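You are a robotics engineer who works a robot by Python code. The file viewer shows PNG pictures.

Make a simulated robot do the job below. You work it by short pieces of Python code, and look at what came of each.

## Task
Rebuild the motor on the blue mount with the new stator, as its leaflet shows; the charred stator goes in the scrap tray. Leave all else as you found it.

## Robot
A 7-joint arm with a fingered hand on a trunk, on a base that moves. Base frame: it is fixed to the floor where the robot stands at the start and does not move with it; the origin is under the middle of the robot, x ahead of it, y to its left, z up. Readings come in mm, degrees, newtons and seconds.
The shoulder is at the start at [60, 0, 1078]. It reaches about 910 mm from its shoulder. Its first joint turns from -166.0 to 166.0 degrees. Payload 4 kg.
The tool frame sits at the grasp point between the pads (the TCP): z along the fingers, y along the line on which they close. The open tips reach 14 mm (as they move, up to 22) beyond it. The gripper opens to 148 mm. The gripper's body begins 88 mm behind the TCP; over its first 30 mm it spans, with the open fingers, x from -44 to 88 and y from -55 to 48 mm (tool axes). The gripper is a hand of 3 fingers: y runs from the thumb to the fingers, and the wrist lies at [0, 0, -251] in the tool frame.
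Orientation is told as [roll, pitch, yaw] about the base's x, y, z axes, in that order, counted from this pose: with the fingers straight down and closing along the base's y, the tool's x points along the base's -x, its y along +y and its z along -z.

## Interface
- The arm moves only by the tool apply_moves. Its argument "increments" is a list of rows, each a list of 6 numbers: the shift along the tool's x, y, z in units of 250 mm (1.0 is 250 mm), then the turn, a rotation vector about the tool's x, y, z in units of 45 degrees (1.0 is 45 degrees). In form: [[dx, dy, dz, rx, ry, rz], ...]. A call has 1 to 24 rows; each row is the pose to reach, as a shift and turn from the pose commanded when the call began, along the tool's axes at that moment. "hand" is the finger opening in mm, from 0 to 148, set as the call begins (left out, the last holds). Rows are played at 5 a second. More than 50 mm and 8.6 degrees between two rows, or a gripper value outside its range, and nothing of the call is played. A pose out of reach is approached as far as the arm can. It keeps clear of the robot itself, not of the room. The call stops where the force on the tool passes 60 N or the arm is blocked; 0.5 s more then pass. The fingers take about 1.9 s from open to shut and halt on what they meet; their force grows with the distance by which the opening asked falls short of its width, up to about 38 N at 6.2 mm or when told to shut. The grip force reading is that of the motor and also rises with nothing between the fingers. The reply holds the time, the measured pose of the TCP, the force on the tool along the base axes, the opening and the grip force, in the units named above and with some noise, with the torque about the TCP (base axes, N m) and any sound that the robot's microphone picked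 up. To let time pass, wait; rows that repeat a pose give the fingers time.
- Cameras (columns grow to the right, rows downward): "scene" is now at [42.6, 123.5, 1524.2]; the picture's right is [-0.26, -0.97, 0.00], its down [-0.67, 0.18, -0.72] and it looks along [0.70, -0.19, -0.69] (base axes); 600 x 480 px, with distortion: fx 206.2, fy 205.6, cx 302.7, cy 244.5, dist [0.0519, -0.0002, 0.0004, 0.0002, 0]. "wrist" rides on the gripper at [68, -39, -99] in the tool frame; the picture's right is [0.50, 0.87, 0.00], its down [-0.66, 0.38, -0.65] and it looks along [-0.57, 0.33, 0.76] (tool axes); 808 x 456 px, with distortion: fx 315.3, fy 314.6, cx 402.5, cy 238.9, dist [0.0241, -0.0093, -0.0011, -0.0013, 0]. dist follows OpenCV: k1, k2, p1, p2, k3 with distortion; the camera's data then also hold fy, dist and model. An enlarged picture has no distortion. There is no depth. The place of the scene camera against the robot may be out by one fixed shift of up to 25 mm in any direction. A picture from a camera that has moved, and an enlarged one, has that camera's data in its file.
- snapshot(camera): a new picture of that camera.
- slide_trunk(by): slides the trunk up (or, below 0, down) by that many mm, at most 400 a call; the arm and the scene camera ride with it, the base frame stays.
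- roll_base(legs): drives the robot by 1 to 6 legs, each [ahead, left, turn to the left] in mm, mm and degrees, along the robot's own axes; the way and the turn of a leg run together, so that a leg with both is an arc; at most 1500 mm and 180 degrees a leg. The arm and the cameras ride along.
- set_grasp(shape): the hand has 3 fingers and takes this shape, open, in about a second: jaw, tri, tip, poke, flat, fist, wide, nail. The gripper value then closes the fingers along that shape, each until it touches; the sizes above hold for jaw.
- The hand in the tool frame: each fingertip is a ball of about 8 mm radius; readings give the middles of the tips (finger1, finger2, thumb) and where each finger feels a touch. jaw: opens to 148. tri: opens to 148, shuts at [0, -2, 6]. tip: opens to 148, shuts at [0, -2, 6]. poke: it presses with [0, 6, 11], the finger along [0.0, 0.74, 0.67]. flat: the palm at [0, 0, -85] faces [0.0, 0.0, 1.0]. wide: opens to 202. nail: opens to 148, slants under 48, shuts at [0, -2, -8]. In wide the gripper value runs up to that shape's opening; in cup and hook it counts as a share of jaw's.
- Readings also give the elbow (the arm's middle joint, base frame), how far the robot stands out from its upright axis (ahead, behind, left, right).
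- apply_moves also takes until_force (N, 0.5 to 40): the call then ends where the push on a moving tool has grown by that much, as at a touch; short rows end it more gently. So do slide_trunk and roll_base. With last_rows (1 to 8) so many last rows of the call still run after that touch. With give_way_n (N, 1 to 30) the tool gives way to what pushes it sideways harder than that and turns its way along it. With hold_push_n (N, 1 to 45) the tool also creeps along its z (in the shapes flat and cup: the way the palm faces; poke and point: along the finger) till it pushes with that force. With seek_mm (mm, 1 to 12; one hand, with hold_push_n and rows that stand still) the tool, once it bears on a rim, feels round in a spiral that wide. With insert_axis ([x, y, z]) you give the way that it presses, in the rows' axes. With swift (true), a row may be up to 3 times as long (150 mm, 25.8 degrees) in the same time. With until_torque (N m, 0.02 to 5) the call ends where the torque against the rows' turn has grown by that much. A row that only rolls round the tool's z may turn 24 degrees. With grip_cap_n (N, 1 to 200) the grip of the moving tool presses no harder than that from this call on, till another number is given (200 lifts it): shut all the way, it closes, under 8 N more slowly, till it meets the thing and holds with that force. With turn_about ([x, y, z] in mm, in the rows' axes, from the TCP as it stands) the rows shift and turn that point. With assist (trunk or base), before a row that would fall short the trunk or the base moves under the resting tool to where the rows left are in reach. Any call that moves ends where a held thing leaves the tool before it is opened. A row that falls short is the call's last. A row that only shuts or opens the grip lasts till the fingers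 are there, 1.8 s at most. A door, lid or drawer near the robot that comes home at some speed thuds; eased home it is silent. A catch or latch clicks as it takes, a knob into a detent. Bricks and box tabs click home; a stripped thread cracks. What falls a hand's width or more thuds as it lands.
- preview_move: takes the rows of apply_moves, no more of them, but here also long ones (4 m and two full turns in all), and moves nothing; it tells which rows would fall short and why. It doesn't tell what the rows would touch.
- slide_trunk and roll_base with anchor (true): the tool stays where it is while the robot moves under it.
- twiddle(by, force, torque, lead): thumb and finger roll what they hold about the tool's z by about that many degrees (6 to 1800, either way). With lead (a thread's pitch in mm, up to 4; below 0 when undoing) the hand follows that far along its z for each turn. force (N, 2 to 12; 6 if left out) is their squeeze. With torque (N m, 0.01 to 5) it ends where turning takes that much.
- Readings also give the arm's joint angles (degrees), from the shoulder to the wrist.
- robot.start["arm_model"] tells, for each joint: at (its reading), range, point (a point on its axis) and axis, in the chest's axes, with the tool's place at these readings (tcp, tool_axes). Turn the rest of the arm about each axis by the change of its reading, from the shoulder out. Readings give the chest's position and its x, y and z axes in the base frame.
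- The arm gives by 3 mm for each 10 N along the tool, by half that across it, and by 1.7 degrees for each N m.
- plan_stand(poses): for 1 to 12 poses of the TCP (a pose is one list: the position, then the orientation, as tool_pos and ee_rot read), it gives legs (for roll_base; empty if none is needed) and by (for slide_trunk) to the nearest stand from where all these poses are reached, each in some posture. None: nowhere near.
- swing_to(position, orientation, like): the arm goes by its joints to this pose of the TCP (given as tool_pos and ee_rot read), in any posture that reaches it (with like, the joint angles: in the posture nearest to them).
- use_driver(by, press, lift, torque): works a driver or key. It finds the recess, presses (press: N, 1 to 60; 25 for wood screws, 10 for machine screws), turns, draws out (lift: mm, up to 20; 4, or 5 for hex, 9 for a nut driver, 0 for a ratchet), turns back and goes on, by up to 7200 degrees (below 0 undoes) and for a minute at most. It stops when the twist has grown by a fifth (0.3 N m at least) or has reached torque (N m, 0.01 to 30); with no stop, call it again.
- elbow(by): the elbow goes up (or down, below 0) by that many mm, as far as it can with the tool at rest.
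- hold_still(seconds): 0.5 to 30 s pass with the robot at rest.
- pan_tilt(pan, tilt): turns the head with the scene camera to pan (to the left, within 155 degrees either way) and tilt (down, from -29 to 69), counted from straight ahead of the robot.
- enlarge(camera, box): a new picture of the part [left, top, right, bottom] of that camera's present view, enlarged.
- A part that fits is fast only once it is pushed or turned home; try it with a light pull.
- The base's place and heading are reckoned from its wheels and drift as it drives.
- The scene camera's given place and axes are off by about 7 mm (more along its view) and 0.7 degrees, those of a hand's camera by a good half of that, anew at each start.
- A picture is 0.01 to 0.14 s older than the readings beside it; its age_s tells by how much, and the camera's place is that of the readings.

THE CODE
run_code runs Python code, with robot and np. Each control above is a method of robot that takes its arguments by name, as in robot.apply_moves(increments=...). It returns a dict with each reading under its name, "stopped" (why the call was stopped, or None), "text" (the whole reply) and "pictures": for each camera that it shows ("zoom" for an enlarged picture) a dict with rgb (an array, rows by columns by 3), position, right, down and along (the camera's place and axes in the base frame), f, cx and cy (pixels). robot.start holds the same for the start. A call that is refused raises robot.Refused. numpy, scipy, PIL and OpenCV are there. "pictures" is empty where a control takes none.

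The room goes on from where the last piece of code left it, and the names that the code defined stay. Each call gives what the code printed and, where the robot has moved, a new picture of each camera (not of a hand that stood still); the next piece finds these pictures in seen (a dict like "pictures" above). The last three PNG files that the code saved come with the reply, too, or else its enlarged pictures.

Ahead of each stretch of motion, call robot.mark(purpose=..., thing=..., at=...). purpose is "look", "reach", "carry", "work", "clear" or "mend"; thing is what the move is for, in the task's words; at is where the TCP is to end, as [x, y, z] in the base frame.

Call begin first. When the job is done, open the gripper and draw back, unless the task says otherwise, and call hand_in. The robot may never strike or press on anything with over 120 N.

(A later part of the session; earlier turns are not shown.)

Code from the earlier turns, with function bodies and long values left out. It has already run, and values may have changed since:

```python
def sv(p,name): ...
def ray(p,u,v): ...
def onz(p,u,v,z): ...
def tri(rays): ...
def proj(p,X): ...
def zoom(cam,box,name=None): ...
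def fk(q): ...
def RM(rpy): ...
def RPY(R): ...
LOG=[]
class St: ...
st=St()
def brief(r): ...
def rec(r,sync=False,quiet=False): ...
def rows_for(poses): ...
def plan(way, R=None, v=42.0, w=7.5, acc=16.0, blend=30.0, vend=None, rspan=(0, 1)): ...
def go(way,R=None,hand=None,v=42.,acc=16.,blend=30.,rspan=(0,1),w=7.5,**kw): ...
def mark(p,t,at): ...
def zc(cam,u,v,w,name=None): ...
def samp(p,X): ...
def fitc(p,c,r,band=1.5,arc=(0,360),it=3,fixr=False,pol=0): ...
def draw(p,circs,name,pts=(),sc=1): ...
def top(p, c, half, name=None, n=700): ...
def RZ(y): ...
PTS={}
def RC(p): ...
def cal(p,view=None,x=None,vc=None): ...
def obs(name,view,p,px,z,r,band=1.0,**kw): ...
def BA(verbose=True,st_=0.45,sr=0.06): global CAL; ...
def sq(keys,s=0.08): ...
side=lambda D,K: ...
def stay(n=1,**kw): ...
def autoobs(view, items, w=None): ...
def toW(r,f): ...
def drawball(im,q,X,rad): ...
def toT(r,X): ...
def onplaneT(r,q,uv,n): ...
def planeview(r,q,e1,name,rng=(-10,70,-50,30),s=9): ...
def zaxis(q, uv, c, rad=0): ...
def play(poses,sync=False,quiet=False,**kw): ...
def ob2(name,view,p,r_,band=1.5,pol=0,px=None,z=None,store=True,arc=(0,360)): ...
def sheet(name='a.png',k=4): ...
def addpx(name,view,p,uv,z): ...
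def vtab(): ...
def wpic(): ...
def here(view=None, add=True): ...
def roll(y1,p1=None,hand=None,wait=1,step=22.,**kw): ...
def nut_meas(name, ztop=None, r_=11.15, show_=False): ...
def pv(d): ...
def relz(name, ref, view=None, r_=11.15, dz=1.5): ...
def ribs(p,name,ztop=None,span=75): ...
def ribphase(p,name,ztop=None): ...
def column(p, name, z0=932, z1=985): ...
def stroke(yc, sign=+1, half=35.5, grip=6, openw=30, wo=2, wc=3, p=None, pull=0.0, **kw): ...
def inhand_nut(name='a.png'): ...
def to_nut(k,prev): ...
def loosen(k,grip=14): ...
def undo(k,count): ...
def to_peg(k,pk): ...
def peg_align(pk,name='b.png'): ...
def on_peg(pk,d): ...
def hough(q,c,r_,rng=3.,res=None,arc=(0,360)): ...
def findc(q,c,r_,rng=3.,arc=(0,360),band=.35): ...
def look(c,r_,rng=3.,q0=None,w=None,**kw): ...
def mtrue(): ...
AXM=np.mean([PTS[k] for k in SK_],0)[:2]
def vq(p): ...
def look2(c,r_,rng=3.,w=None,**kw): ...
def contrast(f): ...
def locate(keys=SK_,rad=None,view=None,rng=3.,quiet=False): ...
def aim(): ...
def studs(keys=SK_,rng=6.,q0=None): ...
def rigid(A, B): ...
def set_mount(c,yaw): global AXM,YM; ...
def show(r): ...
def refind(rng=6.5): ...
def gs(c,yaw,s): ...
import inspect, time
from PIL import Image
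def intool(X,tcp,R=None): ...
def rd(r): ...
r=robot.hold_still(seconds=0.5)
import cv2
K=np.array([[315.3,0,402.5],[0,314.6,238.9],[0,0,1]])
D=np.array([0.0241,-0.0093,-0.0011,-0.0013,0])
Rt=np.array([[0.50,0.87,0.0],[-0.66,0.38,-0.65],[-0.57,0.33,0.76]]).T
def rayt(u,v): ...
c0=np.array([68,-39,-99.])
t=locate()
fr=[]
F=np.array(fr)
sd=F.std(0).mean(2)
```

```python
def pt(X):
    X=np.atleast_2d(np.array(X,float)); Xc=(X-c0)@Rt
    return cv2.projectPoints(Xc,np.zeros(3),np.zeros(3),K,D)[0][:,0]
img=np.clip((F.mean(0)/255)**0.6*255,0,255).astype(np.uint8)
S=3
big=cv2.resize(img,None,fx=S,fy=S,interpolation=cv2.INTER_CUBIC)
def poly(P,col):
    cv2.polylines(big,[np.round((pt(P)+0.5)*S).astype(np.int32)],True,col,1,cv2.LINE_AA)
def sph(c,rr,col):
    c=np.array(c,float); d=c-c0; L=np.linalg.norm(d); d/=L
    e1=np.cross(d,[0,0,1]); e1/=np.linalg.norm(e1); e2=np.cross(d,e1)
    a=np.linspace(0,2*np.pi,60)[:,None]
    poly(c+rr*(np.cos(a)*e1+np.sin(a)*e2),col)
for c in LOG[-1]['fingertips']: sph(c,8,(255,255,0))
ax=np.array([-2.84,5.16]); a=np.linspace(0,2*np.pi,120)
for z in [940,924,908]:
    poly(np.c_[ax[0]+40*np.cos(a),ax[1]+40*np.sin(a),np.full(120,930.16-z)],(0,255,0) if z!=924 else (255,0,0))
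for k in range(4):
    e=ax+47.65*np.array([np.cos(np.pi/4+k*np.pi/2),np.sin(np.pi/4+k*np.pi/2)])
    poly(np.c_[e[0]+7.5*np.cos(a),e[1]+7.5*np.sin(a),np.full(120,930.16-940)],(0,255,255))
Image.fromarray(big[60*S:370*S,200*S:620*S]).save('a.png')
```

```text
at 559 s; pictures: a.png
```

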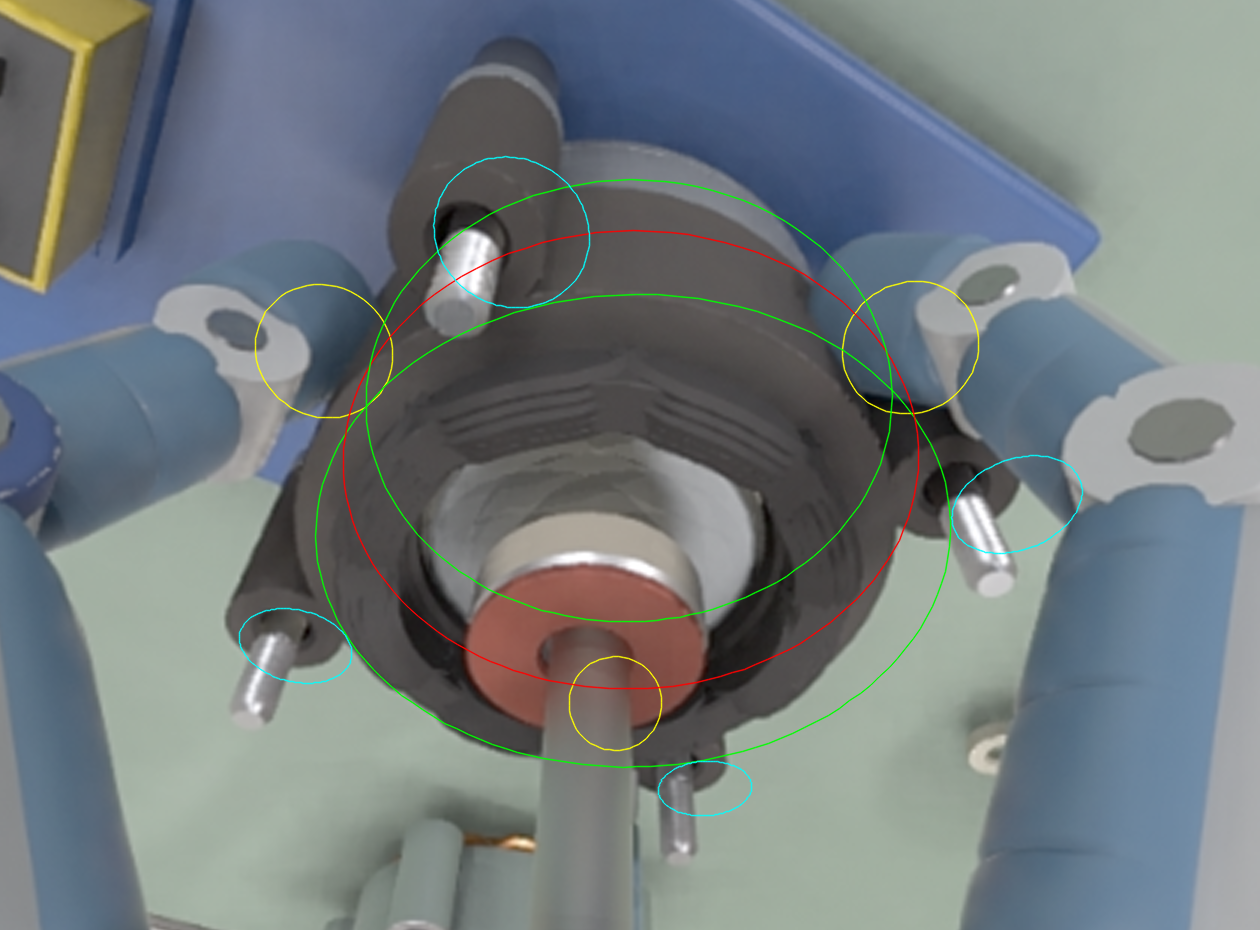

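```python
t=refind()
print(t,AXM,YM)
print('axis in tool',intool([AXM[0],AXM[1],922],t,RZ(10.8)))
p=wpic()
print(type(p), p.keys() if isinstance(p,dict) else None)
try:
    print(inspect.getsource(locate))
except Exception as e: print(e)
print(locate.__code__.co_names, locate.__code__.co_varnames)
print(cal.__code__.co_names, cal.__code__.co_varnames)
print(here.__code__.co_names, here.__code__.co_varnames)
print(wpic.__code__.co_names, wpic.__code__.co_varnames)
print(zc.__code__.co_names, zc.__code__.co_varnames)
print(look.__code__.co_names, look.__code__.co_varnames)
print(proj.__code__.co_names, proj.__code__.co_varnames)
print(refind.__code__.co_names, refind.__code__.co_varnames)
```

```text
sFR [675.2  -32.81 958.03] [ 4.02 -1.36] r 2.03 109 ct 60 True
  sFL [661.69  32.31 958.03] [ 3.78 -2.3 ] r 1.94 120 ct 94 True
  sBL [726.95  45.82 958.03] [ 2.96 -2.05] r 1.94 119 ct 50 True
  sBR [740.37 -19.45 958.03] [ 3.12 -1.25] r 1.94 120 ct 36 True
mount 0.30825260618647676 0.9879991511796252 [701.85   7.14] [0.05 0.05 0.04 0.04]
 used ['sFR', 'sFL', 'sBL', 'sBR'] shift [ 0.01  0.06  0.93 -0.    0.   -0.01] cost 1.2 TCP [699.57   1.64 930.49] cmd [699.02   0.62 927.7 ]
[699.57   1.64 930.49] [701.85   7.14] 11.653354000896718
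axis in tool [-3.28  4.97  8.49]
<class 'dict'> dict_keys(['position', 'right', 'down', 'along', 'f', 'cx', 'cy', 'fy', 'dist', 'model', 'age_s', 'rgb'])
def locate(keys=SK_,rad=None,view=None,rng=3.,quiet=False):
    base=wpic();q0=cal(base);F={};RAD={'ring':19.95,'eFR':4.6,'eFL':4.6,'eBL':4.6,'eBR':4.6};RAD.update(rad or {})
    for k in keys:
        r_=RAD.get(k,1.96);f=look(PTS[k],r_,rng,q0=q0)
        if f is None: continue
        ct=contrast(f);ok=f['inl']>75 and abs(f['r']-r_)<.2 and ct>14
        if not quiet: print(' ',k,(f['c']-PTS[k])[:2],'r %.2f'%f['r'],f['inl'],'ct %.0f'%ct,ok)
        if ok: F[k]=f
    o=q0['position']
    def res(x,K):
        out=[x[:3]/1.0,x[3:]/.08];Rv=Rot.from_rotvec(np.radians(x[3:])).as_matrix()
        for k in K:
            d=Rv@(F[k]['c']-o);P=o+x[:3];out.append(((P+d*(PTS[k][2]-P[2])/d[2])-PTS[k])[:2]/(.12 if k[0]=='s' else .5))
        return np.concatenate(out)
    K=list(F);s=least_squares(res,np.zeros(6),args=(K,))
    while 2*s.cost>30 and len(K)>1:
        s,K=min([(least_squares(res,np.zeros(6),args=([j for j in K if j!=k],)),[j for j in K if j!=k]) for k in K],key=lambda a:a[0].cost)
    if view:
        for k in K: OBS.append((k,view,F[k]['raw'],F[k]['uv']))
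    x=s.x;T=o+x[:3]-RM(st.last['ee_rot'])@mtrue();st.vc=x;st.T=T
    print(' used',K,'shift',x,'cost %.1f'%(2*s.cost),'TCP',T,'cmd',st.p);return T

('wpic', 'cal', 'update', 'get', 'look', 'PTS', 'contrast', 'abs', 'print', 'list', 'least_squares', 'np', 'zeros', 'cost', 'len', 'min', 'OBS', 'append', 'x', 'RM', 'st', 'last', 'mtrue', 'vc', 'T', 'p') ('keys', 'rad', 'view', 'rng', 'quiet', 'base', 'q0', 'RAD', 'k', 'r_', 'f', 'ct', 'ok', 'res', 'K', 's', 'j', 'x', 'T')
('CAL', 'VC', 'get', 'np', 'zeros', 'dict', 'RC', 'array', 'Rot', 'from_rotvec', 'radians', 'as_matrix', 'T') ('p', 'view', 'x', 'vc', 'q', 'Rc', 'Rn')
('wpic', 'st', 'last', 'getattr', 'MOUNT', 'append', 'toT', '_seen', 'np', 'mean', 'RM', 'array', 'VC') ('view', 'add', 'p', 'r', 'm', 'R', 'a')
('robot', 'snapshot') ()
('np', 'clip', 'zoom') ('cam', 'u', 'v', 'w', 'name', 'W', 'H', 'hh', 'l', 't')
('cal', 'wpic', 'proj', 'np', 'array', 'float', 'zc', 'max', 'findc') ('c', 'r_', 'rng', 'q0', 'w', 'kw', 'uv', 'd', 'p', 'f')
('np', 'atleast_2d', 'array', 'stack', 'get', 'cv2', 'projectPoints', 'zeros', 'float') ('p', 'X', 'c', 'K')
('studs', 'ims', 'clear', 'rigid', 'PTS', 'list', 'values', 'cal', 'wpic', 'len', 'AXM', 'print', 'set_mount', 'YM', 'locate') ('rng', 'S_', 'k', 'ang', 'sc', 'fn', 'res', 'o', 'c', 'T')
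at 559 s; pictures: 813_zoom.png, 814_zoom.png, 815_zoom.png
```

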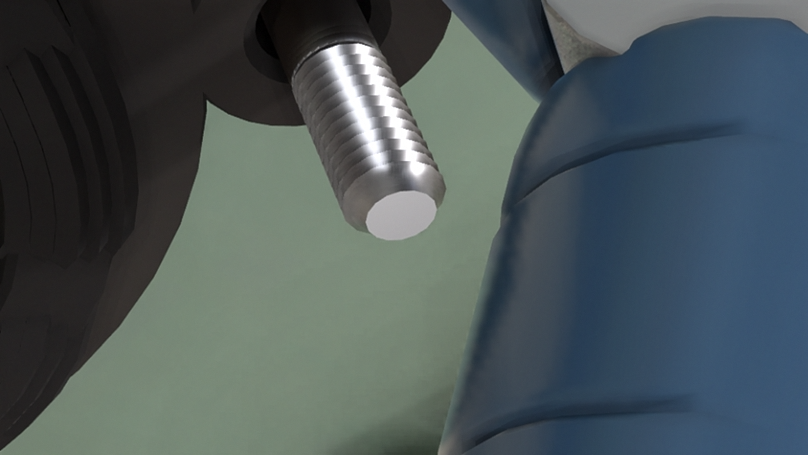

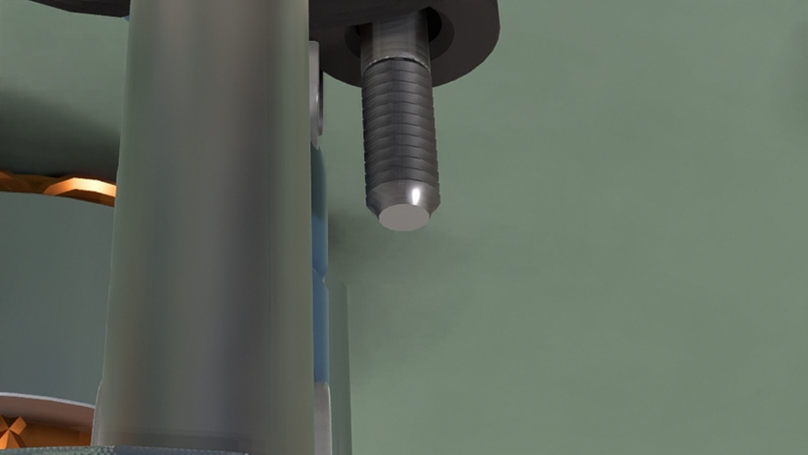

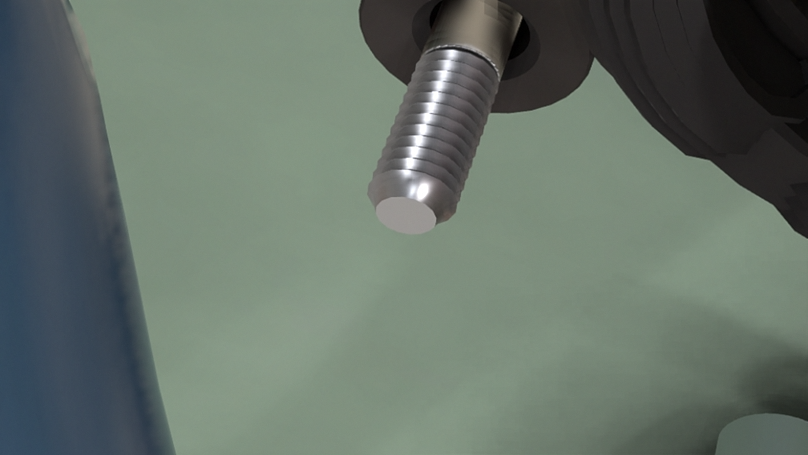

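```python
base=wpic(); q=cal(base); q['position']=q['position']+st.vc[:3]
Rn=RM(LOG[-1]['ee_rot'])
big=cv2.resize(img,None,fx=S,fy=S,interpolation=cv2.INTER_CUBIC)
def polyw(P,col):
    cv2.polylines(big,[np.round((np.array(proj(q,P)).reshape(-1,2)+0.5)*S).astype(np.int32)],True,col,1,cv2.LINE_AA)
def sphw(c,rr,col):
    c=np.array(c,float); d=c-q['position']; d/=np.linalg.norm(d)
    e1=np.cross(d,[0,0,1]); e1/=np.linalg.norm(e1); e2=np.cross(d,e1)
    a=np.linspace(0,2*np.pi,60)[:,None]
    polyw(c+rr*(np.cos(a)*e1+np.sin(a)*e2),col)
for c in LOG[-1]['fingertips']: sphw(t+Rn@np.array(c),8,(255,255,0))
a=np.linspace(0,2*np.pi,120)
for z in [940,924,908]:
    polyw(np.c_[AXM[0]+40*np.cos(a),AXM[1]+40*np.sin(a),np.full(120,z)],(0,255,0) if z!=924 else (255,0,0))
for k in ['sFR','sFL','sBL','sBR']:
    e=PTS[k]
    polyw(np.c_[e[0]+7.5*np.cos(a),e[1]+7.5*np.sin(a),np.full(120,940.)],(0,255,255))
Image.fromarray(big[60*S:370*S,200*S:620*S]).save('a.png')
print(mtrue())
```

```text
[  72.77  -37.29 -107.18]
at 559 s; pictures: a.png
```

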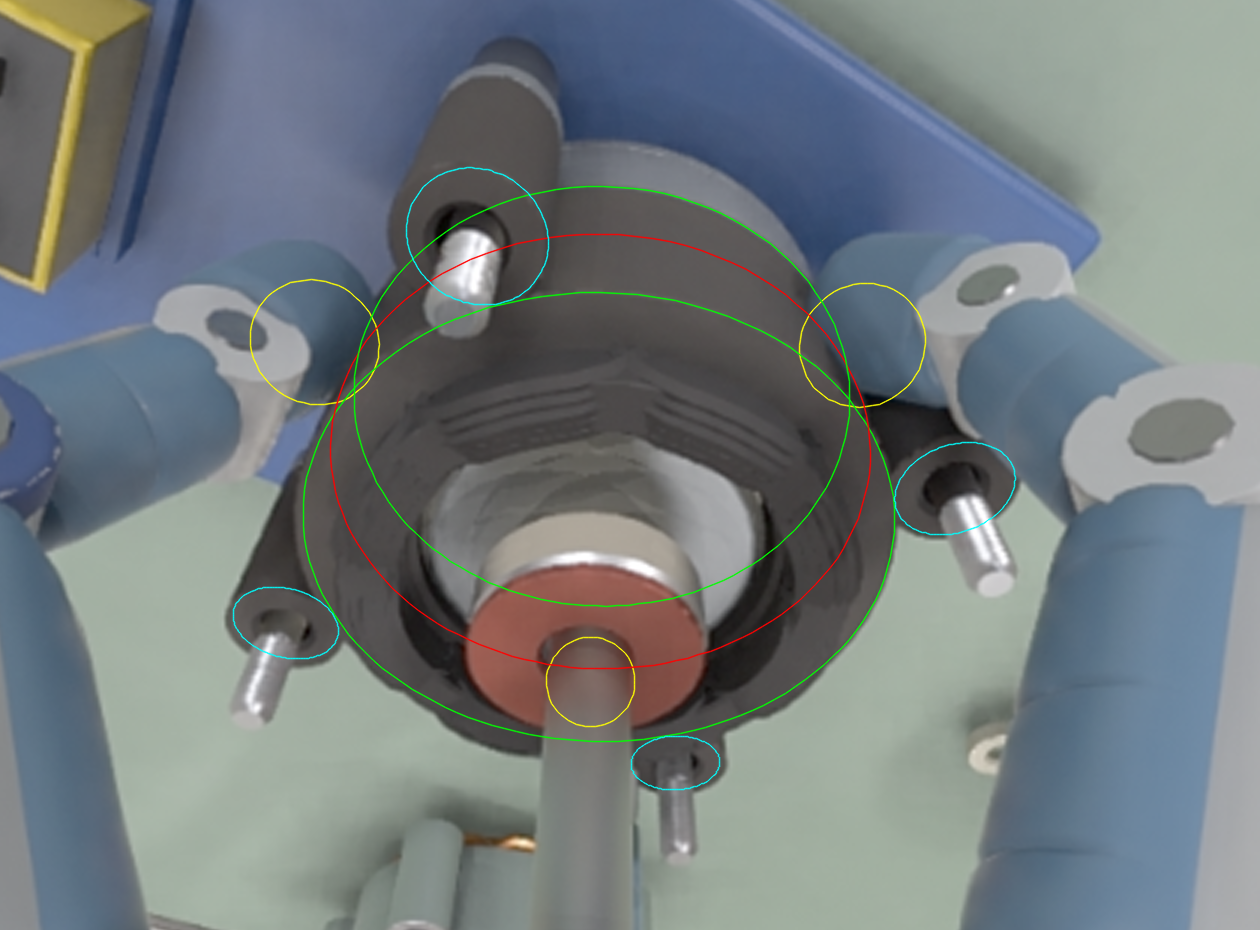

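```python
G=gs(AXM,YM,9.5); print(G)
mark('mend','charred stator',[G[0],G[1],925])
r=stay(2,hand=97); rd(r)
r=go([[G[0]-0.3,G[1]-0.5,924.5]],R=RZ(YM),v=20); rd(r)
t=refind()
print('axis in tool',intool([AXM[0],AXM[1],922],t,RM(r['ee_rot'])),YM)
```

```text
[703.77  -2.16]
t=560.9 pos=[698.9, 1.1, 929.4] rot=[-0.5, 0.0, 10.7] F=[1.2, -0.3, 0.6] M=[0.02, -0.02, 0.0] gap=96.1 gf=0.0 cmd [699.02   0.62 927.7 ]
   > mean force: [-0.24, 0.29, 1.56]
560.9 [698.9   1.1 929.4] [-0.5  0.  10.7] F [1.2, -0.3, 0.6] M [0.02, -0.02, 0.0] gap 96.1 gf 0.0 [[48.3, 27.7, 6.2], [-49.2, 27.8, 5.7], [0.0, -55.7, 6.7]] ['mean force: [-0.24, 0.29, 1.56]'] None
t=561.7 pos=[704.7, -3.2, 924.7] rot=[0.1, -0.1, 11.6] F=[-0.3, -0.1, 0.3] M=[0.02, 0.0, -0.03] gap=96.2 gf=0.0 cmd [703.47  -2.66 924.5 ]
561.7 [704.7  -3.2 924.7] [ 0.1 -0.1 11.6] F [-0.3, -0.1, 0.3] M [0.02, 0.0, -0.03] gap 96.2 gf 0.0 [[48.3, 27.7, 6.2], [-49.6, 28.3, 6.0], [0.0, -55.7, 6.7]] [] None
  sFR [675.77 -33.98 958.03] [ 0.11 -1.31] r 1.98 112 ct 77 True
  sFL [662.46  30.88 958.03] [ 0.41 -2.45] r 1.92 118 ct 69 True
  sBL [727.41  44.21 958.03] [-0.64 -2.73] r 1.93 116 ct 26 True
  sBR [740.67 -20.74 958.03] [-0.99 -1.68] r 1.93 119 ct 34 True
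mount -0.08739343240815206 0.9832382319464865 [702.62   6.11] [0.03 0.03 0.03 0.02]
 used ['sFR', 'sFL', 'sBL', 'sBR'] shift [ 0.    0.01  1.22  0.    0.   -0.  ] cost 1.8 TCP [704.16  -3.05 924.44] cmd [703.47  -2.66 924.5 ]
axis in tool [-0.33  9.28  2.45] 11.565960568488565
at 562 s; pictures: scene, wrist, 828_zoom.png, 829_zoom.png, 830_zoom.png
```

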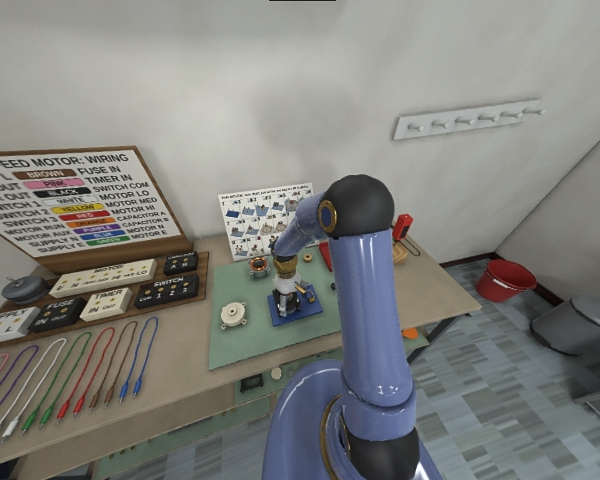

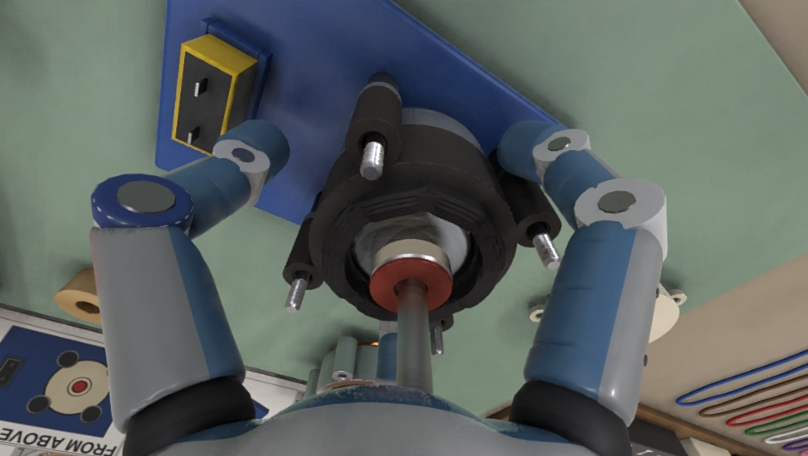

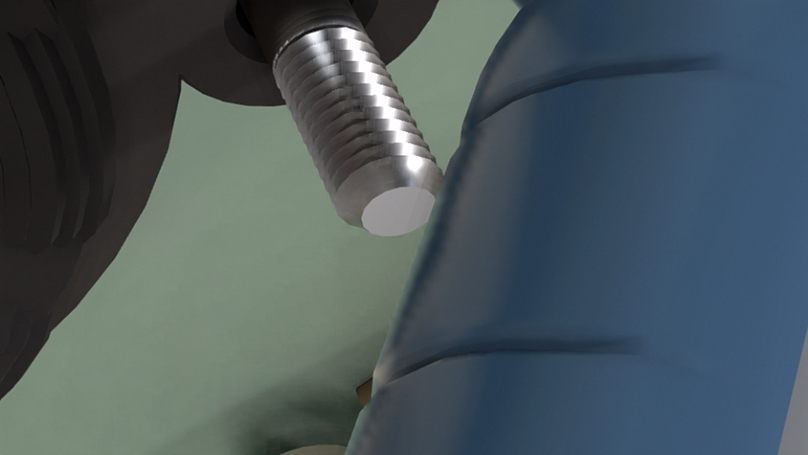

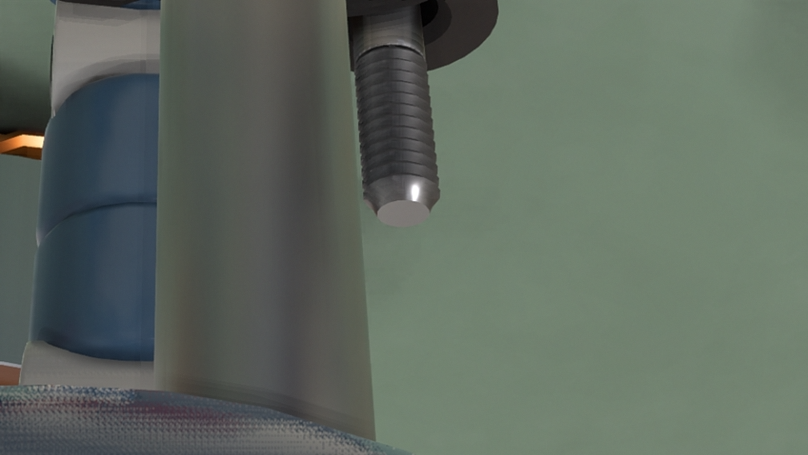

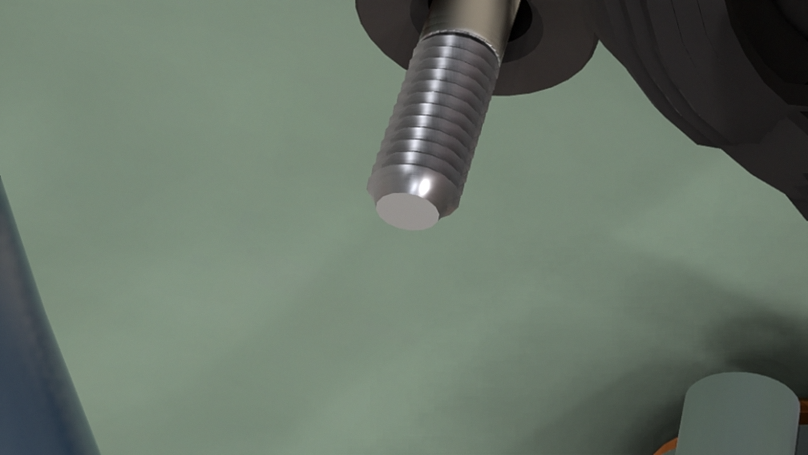

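```python
mark('carry','charred stator',[704,-3,939])
p0=st.p.copy()
P=[(p0,st.R)]*3+[(p0+np.array([0,0,dz]),st.R) for dz in (1,3,6,10,14)]
r=play(P,hand=69,grip_cap_n=14); rd(r)
a=zc('scene',288,295,70,'c.png')
```

```text
t=566.2 pos=[703.4, -3.5, 939.4] rot=[-0.2, -0.1, 12.0] F=[1.1, -0.5, 2.8] M=[0.0, 0.06, 0.06] gap=69.1 gf=2.2 cmd [703.47  -2.66 938.5 ]
   > touch: [[42.5, 22.2, 6.2], [-36.2, 19.0, 6.1], -]
566.2 [703.4  -3.5 939.4] [-0.2 -0.1 12. ] F [1.1, -0.5, 2.8] M [0.0, 0.06, 0.06] gap 69.1 gf 2.2 [[45.4, 23.1, 5.9], [-40.0, 19.4, 5.6], [-0.4, -35.8, 5.1]] ['touch: [[42.5, 22.2, 6.2], [-36.2, 19.0, 6.1], -]'] None
at 566 s; pictures: scene, wrist, c.png
```

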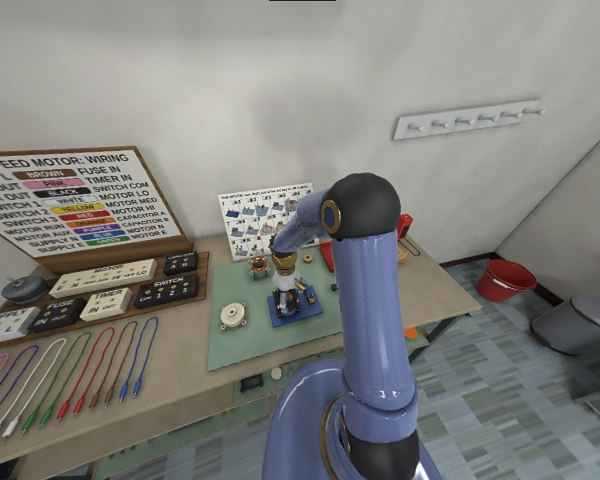

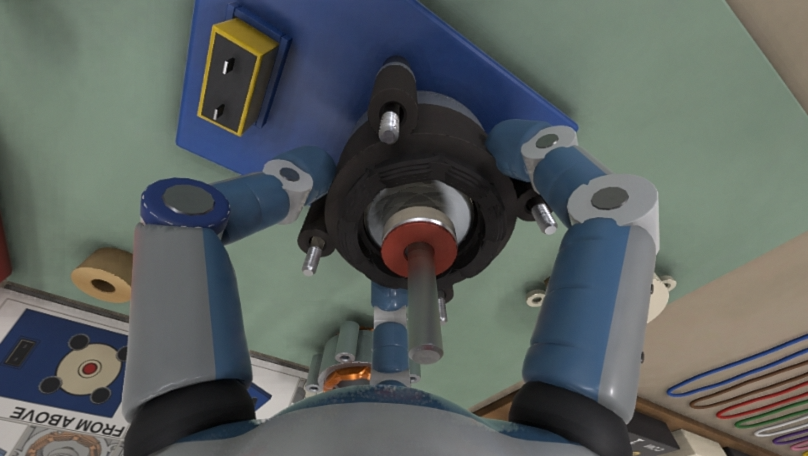

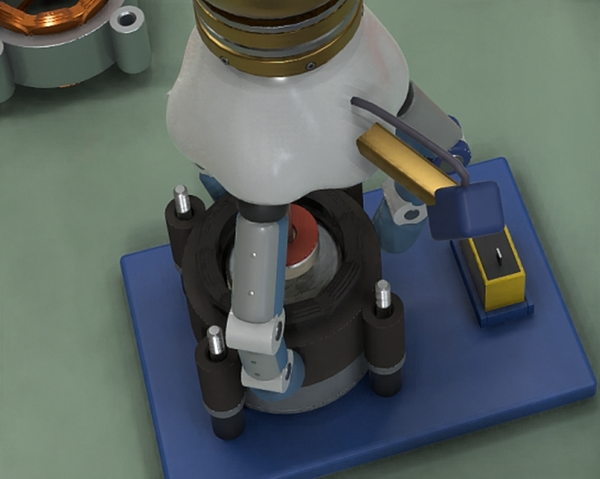

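```python
mark('mend','charred stator',[704,-2,925])
r=stay(2,hand=94); rd(r)
t=refind()
G=gs(AXM,YM,8.0); print(G)
r=go([[G[0]-0.6,G[1]+0.2,924.5]],R=RZ(YM),v=25); rd(r)
t=refind()
print('axis in tool',intool([AXM[0],AXM[1],922],t,RM(r['ee_rot'])),YM)
```

```text
t=567.3 pos=[703.6, -2.3, 938.2] rot=[-0.2, 0.3, 11.7] F=[-1.1, 0.7, -0.7] M=[0.04, 0.01, -0.01] gap=93.2 gf=0.1 cmd [703.47  -2.66 938.5 ]
   > mean force: [-0.48, -0.21, 1.54]
567.3 [703.6  -2.3 938.2] [-0.2  0.3 11.7] F [-1.1, 0.7, -0.7] M [0.04, 0.01, -0.01] gap 93.2 gf 0.1 [[47.3, 27.5, 6.3], [-47.3, 27.2, 6.3], [0.3, -54.9, 6.3]] ['mean force: [-0.48, -0.21, 1.54]'] None
  sFR [670.47 -32.7  958.03] [-5.9   0.96] r 2.03 113 ct 54 True
  sFL [657.44  33.05 958.03] [-5.42  0.69] r 1.95 120 ct 84 True
  sBL [723.18  45.95 958.03] [-5.7   0.07] r 1.94 99 ct 20 True
  sBR [736.   -19.88 958.03] [-6.39  0.27] r 1.95 117 ct 45 True
mount -0.4671784007087458 0.9937026734685063 [697.13   6.99] [0.11 0.05 0.04 0.11]
 used ['sFR', 'sFL', 'sBR'] shift [-0.04  0.05  0.52 -0.01 -0.04  0.  ] cost 1.3 TCP [703.27  -3.07 938.86] cmd [703.47  -2.66 938.5 ]
[698.67  -0.86]
t=568.1 pos=[698.9, -1.4, 924.0] rot=[-0.1, 0.2, 11.3] F=[-0.6, 0.6, 0.0] M=[0.03, -0.01, 0.0] gap=92.8 gf=0.1 cmd [698.07  -0.66 924.5 ]
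568.1 [698.9  -1.4 924. ] [-0.1  0.2 11.3] F [-0.6, 0.6, 0.0] M [0.03, -0.01, 0.0] gap 92.8 gf 0.1 [[47.3, 27.5, 6.3], [-47.3, 27.2, 6.3], [0.3, -54.9, 6.3]] [] None
  sFR [669.13 -30.84 958.03] [-1.42  1.72] r 2.01 114 ct 75 True
  sFL [656.01  34.34 958.03] [-1.57  0.77] r 1.93 120 ct 60 True
  sBL [721.07  47.17 958.03] [-2.64  0.63] r 1.93 120 ct 34 True
  sBR [734.03 -17.92 958.03] [-2.65  1.66] r 1.93 120 ct 35 True
mount 0.1653587319490887 0.984386899780594 [696.03   9.09] [0.12 0.11 0.05 0.07]
 used ['sFR', 'sFL', 'sBL', 'sBR'] shift [-0.06  0.05  1.03  0.01 -0.06 -0.02] cost 3.1 TCP [697.46   1.85 925.17] cmd [698.07  -0.66 924.5 ]
axis in tool [-0.03  7.38  3.15] 11.26414089972891
at 568 s; pictures: scene, wrist, 856_zoom.png, 857_zoom.png, 858_zoom.png
```

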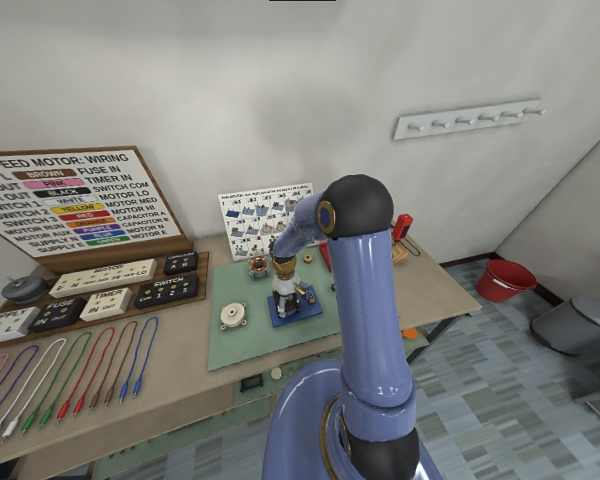

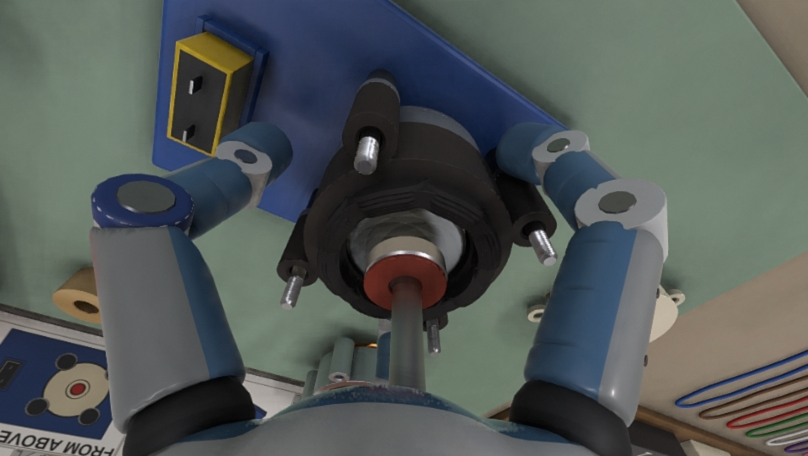

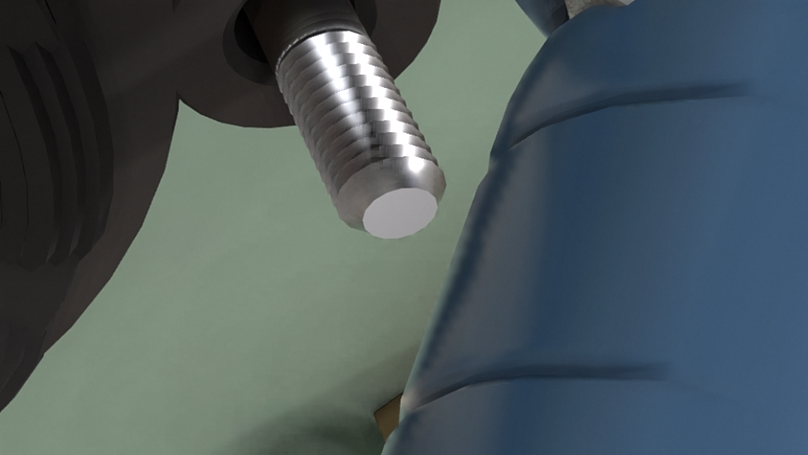

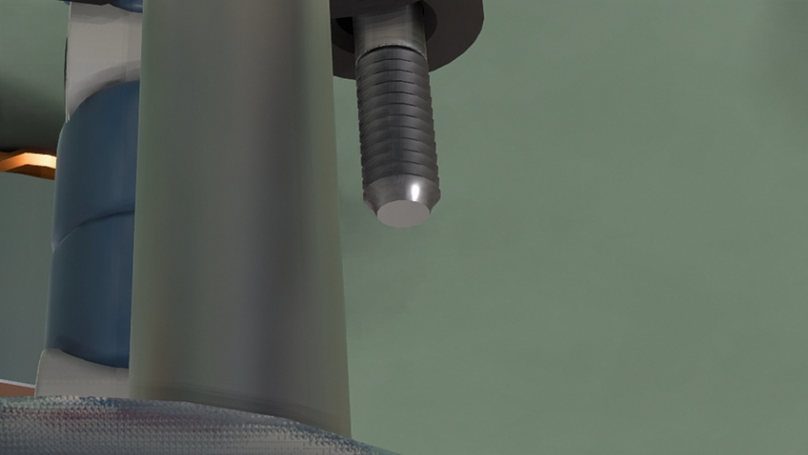

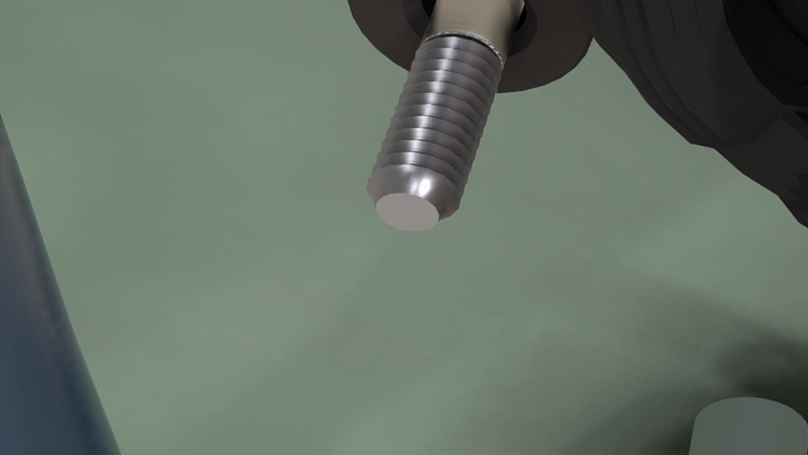

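```python
import re
for r in LOG:
    tl=[l for l in r['text'].split('\n') if l.startswith('touch')]
    if r['gripper_force']>1.5 or tl:
        ft=np.array(r['fingertips']); 
        ds=[]
        if tl:
            items=re.findall(r'\[[^\[\]]+\]|-(?=[,\]])',tl[0][8:])
            for i,it in enumerate(items[:3]):
                ds.append('-' if it=='-' else '%.1f'%np.linalg.norm(np.array(eval(it))-ft[i]))
        print(r['clock'],'z',r['tool_pos'][2],'F',r['contact_force'],'gap',r['finger_gap'],'gf',r['gripper_force'],'r',np.round(np.hypot(ft[:,0],ft[:,1]),1),'tz',ft[:,2],ds)
```

```text
7 r [19.  18.9 16.9] tz [6.5 5.7 4.8] ['5.3', '5.6', '6.6']
248.9 z 921.1 F [0.9, 0.7, -0.5] gap 22.4 gf 6.1 r [19.4 19.6 16.9] tz [5.1 5.6 4.8] ['5.7', '5.1', '6.2']
251.1 z 899.0 F [-0.8, -0.6, 1.3] gap 22.4 gf 6.1 r [19.4 19.6 16.9] tz [5.1 5.6 4.8] ['5.1', '4.9', '6.4']
259.4 z 980.2 F [0.6, -1.2, 0.5] gap 22.2 gf 9.9 r [16.7 18.2 19.3] tz [5.9 5.4 6. ] ['5.7', '4.5', '5.2']
263.8 z 978.5 F [1.7, -0.7, 0.0] gap 18.4 gf 5.8 r [16.5 16.6 16.8] tz [5.9 5.9 4.4] ['5.1', '2.8', '3.2']
268.4 z 980.9 F [2.0, -1.6, 0.3] gap 23.2 gf 6.0 r [17.1 19.3 19.1] tz [5.1 6.5 6.5] ['5.6', '5.9', '5.9']
272.8 z 979.5 F [2.8, -0.6, 0.6] gap 22.4 gf 5.8 r [16.9 20.6 18.5] tz [6.6 5.8 5.6] ['6.1', '7.2', '4.6']
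277.2 z 980.3 F [2.8, -0.8, 0.4] gap 19.1 gf 6.0 r [15.8 18.5 17.6] tz [5.4 6.3 5.8] ['3.8', '3.9', '4.9']
281.5 z 980.1 F [1.5, -3.1, 0.8] gap 17.7 gf 5.4 r [14.9 16.4 17.2] tz [5.3 6.1 6. ] ['3.9', '2.9', '3.2']
285.7 z 978.8 F [3.3, -1.0, 1.1] gap 20.3 gf 6.2 r [17.  19.7 19.5] tz [6.1 5.9 5.6] ['5.9', '6.8', '7.1']
289.9 z 980.2 F [3.4, -1.3, 0.1] gap 22.3 gf 5.5 r [17.1 19.5 19.8] tz [5.5 6.9 5. ] ['5.5', '6.0', '7.1']
294.3 z 980.2 F [3.2, -1.8, -0.1] gap 21.0 gf 6.2 r [16.8 20.  18.7] tz [5.7 5.9 6.3] ['5.7', '7.7', '4.8']
299.0 z 980.5 F [1.0, -2.4, 0.8] gap 22.5 gf 5.6 r [17.5 20.4 18.5] tz [4.  5.3 5.4] ['6.0', '6.5', '5.7']
303.0 z 980.4 F [2.8, -1.6, 0.8] gap 21.6 gf 5.6 r [17.  20.1 19.4] tz [6.1 6.  5.4] ['5.5', '6.5', '6.1']
307.0 z 979.0 F [3.4, -1.9, 0.3] gap 19.4 gf 6.0 r [16.9 19.6 17.9] tz [5.  6.2 5.8] ['5.3', '5.0', '5.8']
311.6 z 981.1 F [2.5, -3.1, 0.5] gap 23.1 gf 6.4 r [16.8 18.6 19.3] tz [6.1 6.5 5.7] ['5.5', '4.9', '5.2']
315.7 z 979.6 F [0.7, -4.0, 1.1] gap 20.9 gf 6.4 r [17.4 20.2 19.6] tz [4.8 6.  5.8] ['5.7', '6.8', '6.7']
320.3 z 983.3 F [2.4, -1.8, 1.2] gap 22.5 gf 4.9 r [18.  19.2 18.6] tz [4.8 5.2 6.6] ['6.3', '5.9', '4.5']
324.7 z 980.7 F [3.4, -1.4, 0.3] gap 20.9 gf 5.9 r [17.9 20.3 19.2] tz [5.8 6.3 6. ] ['6.4', '5.8', '5.7']
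329.3 z 981.9 F [2.6, -0.6, 0.3] gap 22.7 gf 6.2 r [16.9 20.5 19.1] tz [6.6 5.2 4.8] ['5.5', '6.7', '6.2']
333.3 z 982.5 F [3.2, 0.5, -0.2] gap 20.8 gf 6.6 r [17.  19.5 18.9] tz [5.8 6.5 6. ] ['6.2', '5.5', '4.5']
337.8 z 981.0 F [2.8, -3.6, 0.4] gap 20.3 gf 6.1 r [16.2 19.2 18.8] tz [5.9 6.5 5.5] ['5.0', '4.7', '5.9']
342.4 z 982.7 F [1.8, -3.6, 0.2] gap 22.9 gf 6.2 r [17.2 20.2 18.9] tz [5.  6.  6.2] ['6.2', '6.0', '6.3']
347.1 z 984.3 F [1.1, -2.1, -0.5] gap 21.8 gf 5.6 r [18.4 19.6 18.3] tz [5.1 6.1 6.9] ['5.9', '6.4', '5.8']
348.4 z 996.1 F [0.4, -0.5, 0.1] gap 22.2 gf 3.8 r [16.5 21.  18.3] tz [5.6 6.3 6.9] ['4.9', '7.2', '6.5']
352.2 z 921.2 F [-0.6, 0.4, 0.6] gap 21.8 gf 3.9 r [18.1 18.9 18.3] tz [5.  6.  6.9] ['6.4', '5.1', '6.2']
354.4 z 900.0 F [-0.7, -0.7, 2.2] gap 20.5 gf 4.9 r [18.1 18.9 18.3] tz [5.  6.  6.9] ['5.7', '5.3', '6.9']
363.2 z 981.9 F [-0.1, -1.3, 10.7] gap 20.6 gf 4.8 r [14.6 15.8 13.6] tz [4.2 3.4 3.7] ['5.8', '6.0', '2.6']
366.1 z 978.9 F [1.2, 0.1, 3.3] gap 30.1 gf 0.1 r [22.8 22.2 23.5] tz [6.4 6.2 5.4] ['-', '7.6', '-']
368.0 z 978.5 F [-2.0, -5.7, 8.7] gap 17.9 gf 10.0 r [13.1 17.  13.5] tz [5.  4.  6.6] ['2.2', '2.5', '2.2']
372.4 z 979.1 F [0.6, -1.0, 0.4] gap 18.0 gf 6.0 r [14.3 17.4 14.9] tz [5.4 5.4 5.3] ['3.1', '3.6', '1.8']
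376.5 z 979.1 F [0.3, -0.1, -0.5] gap 17.4 gf 5.9 r [14.9 16.4 14.1] tz [5.6 5.8 4.8] ['3.9', '2.3', '1.2']
380.7 z 979.6 F [1.3, -2.0, -0.1] gap 23.5 gf 6.1 r [17.6 18.9 19.3] tz [4.9 6.6 5.9] ['3.9', '6.7', '6.1']
384.7 z 979.4 F [2.5, -0.4, -0.1] gap 20.9 gf 5.9 r [17.1 18.3 17.1] tz [4.6 4.4 5.6] ['4.4', '5.5', '4.3']
389.1 z 979.6 F [0.4, -0.5, 0.0] gap 21.0 gf 5.9 r [17.  19.4 17.9] tz [6.2 6.6 5.7] ['4.8', '5.8', '5.9']
393.5 z 979.1 F [0.1, -0.5, 0.2] gap 14.2 gf 4.0 r [14.5 16.4 15.9] tz [5.8 6.  5.9] ['3.4', '2.6', '3.0']
397.9 z 978.9 F [2.6, -3.3, -0.2] gap 22.2 gf 6.2 r [18.1 18.8 17.9] tz [5.2 5.8 5.9] ['6.4', '5.0', '5.8']
402.0 z 978.4 F [3.3, -0.8, 2.6] gap 14.9 gf 6.1 r [14.  16.3 14.6] tz [4.7 6.1 5.1] ['3.1', '1.8', '1.5']
406.6 z 978.6 F [2.7, -0.3, 0.5] gap 21.4 gf 6.2 r [16.9 18.7 18.1] tz [4.7 6.8 6. ] ['3.8', '5.3', '4.8']
410.7 z 978.6 F [1.0, -3.4, 0.2] gap 14.0 gf 5.8 r [14.4 16.4 15.2] tz [6.3 6.3 6.2] ['2.4', '2.1', '3.3']
414.9 z 978.2 F [2.3, -0.9, 0.5] gap 16.0 gf 5.0 r [14.4 17.3 14.9] tz [5.2 5.7 6.6] ['3.7', '3.6', '1.7']
419.4 z 979.6 F [2.4, 0.0, 3.3] gap 23.5 gf 6.5 r [18.6 18.8 18.1] tz [5.2 7.  5.4] ['6.9', '4.9', '5.1']
424.7 z 980.4 F [-0.5, -2.3, 0.3] gap 24.2 gf 6.2 r [18.4 19.1 18.9] tz [4.1 5.  5.2] ['5.9', '5.1', '6.6']
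428.8 z 980.1 F [1.3, -3.3, 0.9] gap 22.0 gf 5.9 r [16.8 20.4 17.7] tz [6.3 6.7 5.4] ['5.5', '7.2', '4.9']
433.8 z 980.3 F [3.1, -2.0, -0.8] gap 21.2 gf 6.3 r [18.3 19.5 17.9] tz [6.  6.  5.7] ['6.0', '5.2', '5.7']
438.1 z 981.7 F [3.7, -1.7, -0.7] gap 19.8 gf 6.1 r [18.  19.1 17.9] tz [5.5 6.3 5.5] ['5.0', '5.6', '6.4']
443.4 z 981.6 F [3.6, -1.7, 1.2] gap 21.2 gf 6.0 r [17.5 18.7 18.4] tz [5.8 6.1 6.8] ['6.5', '4.8', '5.0']
447.3 z 980.4 F [1.5, -2.6, -0.4] gap 22.0 gf 5.8 r [18.8 20.3 17.6] tz [5.  5.9 6.1] ['7.3', '6.5', '4.0']
452.2 z 982.1 F [0.7, -1.2, -0.5] gap 22.6 gf 4.5 r [17.4 20.5 18. ] tz [5.2 6.2 5.6] ['6.2', '5.8', '6.3']
456.5 z 981.9 F [3.2, -0.1, -3.7] gap 20.2 gf 6.1 r [18.3 19.3 17.9] tz [5.6 6.4 6.7] ['7.0', '5.3', '5.9']
461.5 z 983.2 F [-0.5, -1.3, -0.2] gap 23.9 gf 3.6 r [19.5 19.9 18.3] tz [6.  6.6 5.2] ['6.1', '6.1', '6.2']
462.7 z 996.0 F [0.6, -0.1, -0.2] gap 23.9 gf 4.2 r [19.5 19.8 18.3] tz [6.  6.  5.2] ['5.5', '5.9', '6.8']
466.1 z 921.0 F [0.3, -0.2, -0.5] gap 22.2 gf 5.9 r [18.7 19.  16.8] tz [5.9 6.6 6.2] ['5.5', '5.3', '4.8']
468.3 z 898.3 F [-0.3, 0.9, 0.9] gap 23.1 gf 6.1 r [18.6 19.  18.4] tz [4.2 4.9 4.8] ['5.6', '4.8', '6.8']
479.8 z 963.0 F [-2.4, -1.0, -0.1] gap 77.6 gf 0.0 r [44.6 49.6 46.8] tz [6.3 6.3 6.6] ['-', '6.8', '-']
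480.6 z 963.0 F [-7.8, 0.2, 3.7] gap 77.2 gf 7.2 r [44.6 49.6 46.8] tz [6.3 6.3 6.6] ['-', '8.0', '-']
485.2 z 961.2 F [3.3, -0.4, 0.0] gap 76.1 gf 21.4 r [48.5 43.1 45. ] tz [5.4 4.9 6.3] []
487.3 z 989.4 F [0.5, 0.0, -0.3] gap 73.4 gf 4.4 r [48.  42.2 45.2] tz [5.9 6.  6.4] ['5.9', '6.8', '4.9']
489.9 z 1034.0 F [0.3, 1.2, -0.9] gap 72.2 gf 9.9 r [46.1 40.5 44.1] tz [6.5 5.8 6.3] ['4.5', '5.3', '6.0']
492.5 z 918.2 F [0.0, -0.3, -0.6] gap 72.1 gf 9.6 r [47.4 40.3 44.1] tz [6.3 5.  6.3] ['5.2', '4.7', '4.9']
494.8 z 897.5 F [-0.5, 0.6, 0.0] gap 71.7 gf 9.9 r [46.1 40.6 44.1] tz [5.4 5.6 6.3] ['4.1', '5.0', '4.5']
503.4 z 993.1 F [1.3, -0.9, 2.1] gap 7.0 gf 14.0 r [10.7  7.5  5.4] tz [4.8 2.7 3.3] ['5.4', '7.2', '3.3']
504.4 z 993.5 F [2.0, -7.8, 3.2] gap 0.5 gf 14.2 r [7.  6.9 4.7] tz [5.  5.  4.1] []
509.8 z 990.7 F [-9.3, 0.7, 11.2] gap 3.4 gf 4.2 r [4.9 7.4 8.8] tz [5.2 6.3 5.1] []
515.9 z 993.5 F [-4.1, -10.5, 1.9] gap 1.6 gf 24.9 r [18.1 19.2  5.3] tz [-8.9 -5.6 -4. ] []
527.2 z 935.4 F [-0.1, 1.9, 5.2] gap 70.0 gf 3.9 r [40.6 49.5 40.1] tz [5.9 5.4 4.9] ['4.6', '3.1', '3.4']
528.9 z 937.1 F [-0.1, 1.8, 6.1] gap 69.3 gf 14.4 r [40.2 49.1 37.6] tz [5.4 6.6 5.1] ['2.6', '1.9', '2.7']
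531.1 z 959.8 F [-4.7, 2.5, 12.0] gap 65.4 gf 14.1 r [32.6 48.  37.6] tz [3.  5.6 5.1] ['-', '9.1', '-']
538.1 z 925.6 F [-0.8, -0.5, 0.4] gap 76.2 gf 6.7 r [47.6 48.2 45.1] tz [6.1 6.8 6. ] ['4.7', '6.4', '7.1']
539.6 z 934.0 F [-2.3, -0.1, 6.4] gap 69.3 gf 6.9 r [41.6 47.3 39.8] tz [4.6 5.6 5.1] ['2.0', '2.6', '3.1']
545.6 z 925.0 F [-1.0, 0.3, 0.0] gap 73.7 gf 7.3 r [46.4 48.4 42. ] tz [5.9 7.2 6.4] ['4.5', '5.5', '5.5']
546.8 z 929.7 F [-0.7, 0.4, 6.3] gap 68.5 gf 23.7 r [39.  49.8 36.4] tz [4.5 5.7 3.7] ['1.1', '1.6', '1.4']
552.4 z 932.0 F [4.8, -2.0, 4.0] gap 67.0 gf 7.1 r [52.  38.8 35.9] tz [5.7 4.8 5.6] ['2.0', '3.1', '4.2']
557.9 z 928.5 F [-1.3, 3.1, 2.7] gap 76.4 gf 5.2 r [47.4 47.4 44.9] tz [5.7 6.3 6.7] ['-', '2.6', '-']
558.4 z 929.8 F [-10.7, 3.0, 13.6] gap 70.5 gf 2.7 r [42.3 48.9 40.2] tz [5.1 6.2 4.2] []
566.2 z 939.4 F [1.1, -0.5, 2.8] gap 69.1 gf 2.2 r [50.9 44.5 35.8] tz [5.9 5.6 5.1] ['3.1', '3.9', '-']
at 568 s; pictures: none, as the robot has not moved
```

```python
def overlay(r,name,t=None,crop=(60,370,200,620),n=3):
    global big,q
    F_=np.mean([robot.snapshot(camera='wrist')['pictures']['wrist']['rgb'].astype(float) for i in range(n)],0)
    base=wpic(); q=cal(base)
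    Rn=RM(r['ee_rot']); T=q['position']-Rn@mtrue()
    im=np.clip((F_/255)**0.6*255,0,255).astype(np.uint8)
    big=cv2.resize(im,None,fx=S,fy=S,interpolation=cv2.INTER_CUBIC)
    for c in r['fingertips']: sphw(T+Rn@np.array(c),8,(255,255,0))
    Image.fromarray(big[crop[0]*S:crop[1]*S,crop[2]*S:crop[3]*S]).save(name)
overlay(LOG[-1],'a.png')
print(robot.start['text'][:3000])
```

```text
clock: 0.0
tool_pos: [266.3, -213.1, 1135.2]
ee_rot: [0.0, 0.0, 0.1]
contact_force: [-0.8, -0.4, 0.0]
moment: [0.0, -0.01, 0.03]
finger_gap: 147.9
gripper_force: 0.1
shape: jaw
fingertips: [[70.2, 41.0, 5.2], [-70.8, 41.2, 6.6], [-0.1, -82.5, 6.2]]
joint angles: [4.5, -13.6, -34.2, 112.4, -7.7, 79.0, -126.4]
elbow: [8.2, -16.1, 1413.8]
trunk travel left (down, up): [-513.0, 77.0]
robot x, y, heading: [-0.1, -1.0, -0.2]
stands out: [350.0, 285.0, 320.0, 304.0]
chest position: [0.6, -0.2, 1077.7]
chest axes: [[1.0, 0.0, 0.0], [0.0, 1.0, 0.0], [0.0, 0.0, 1.0]]
head pan, tilt: [-15.0, 43.8]
at 568 s; pictures: a.png
```

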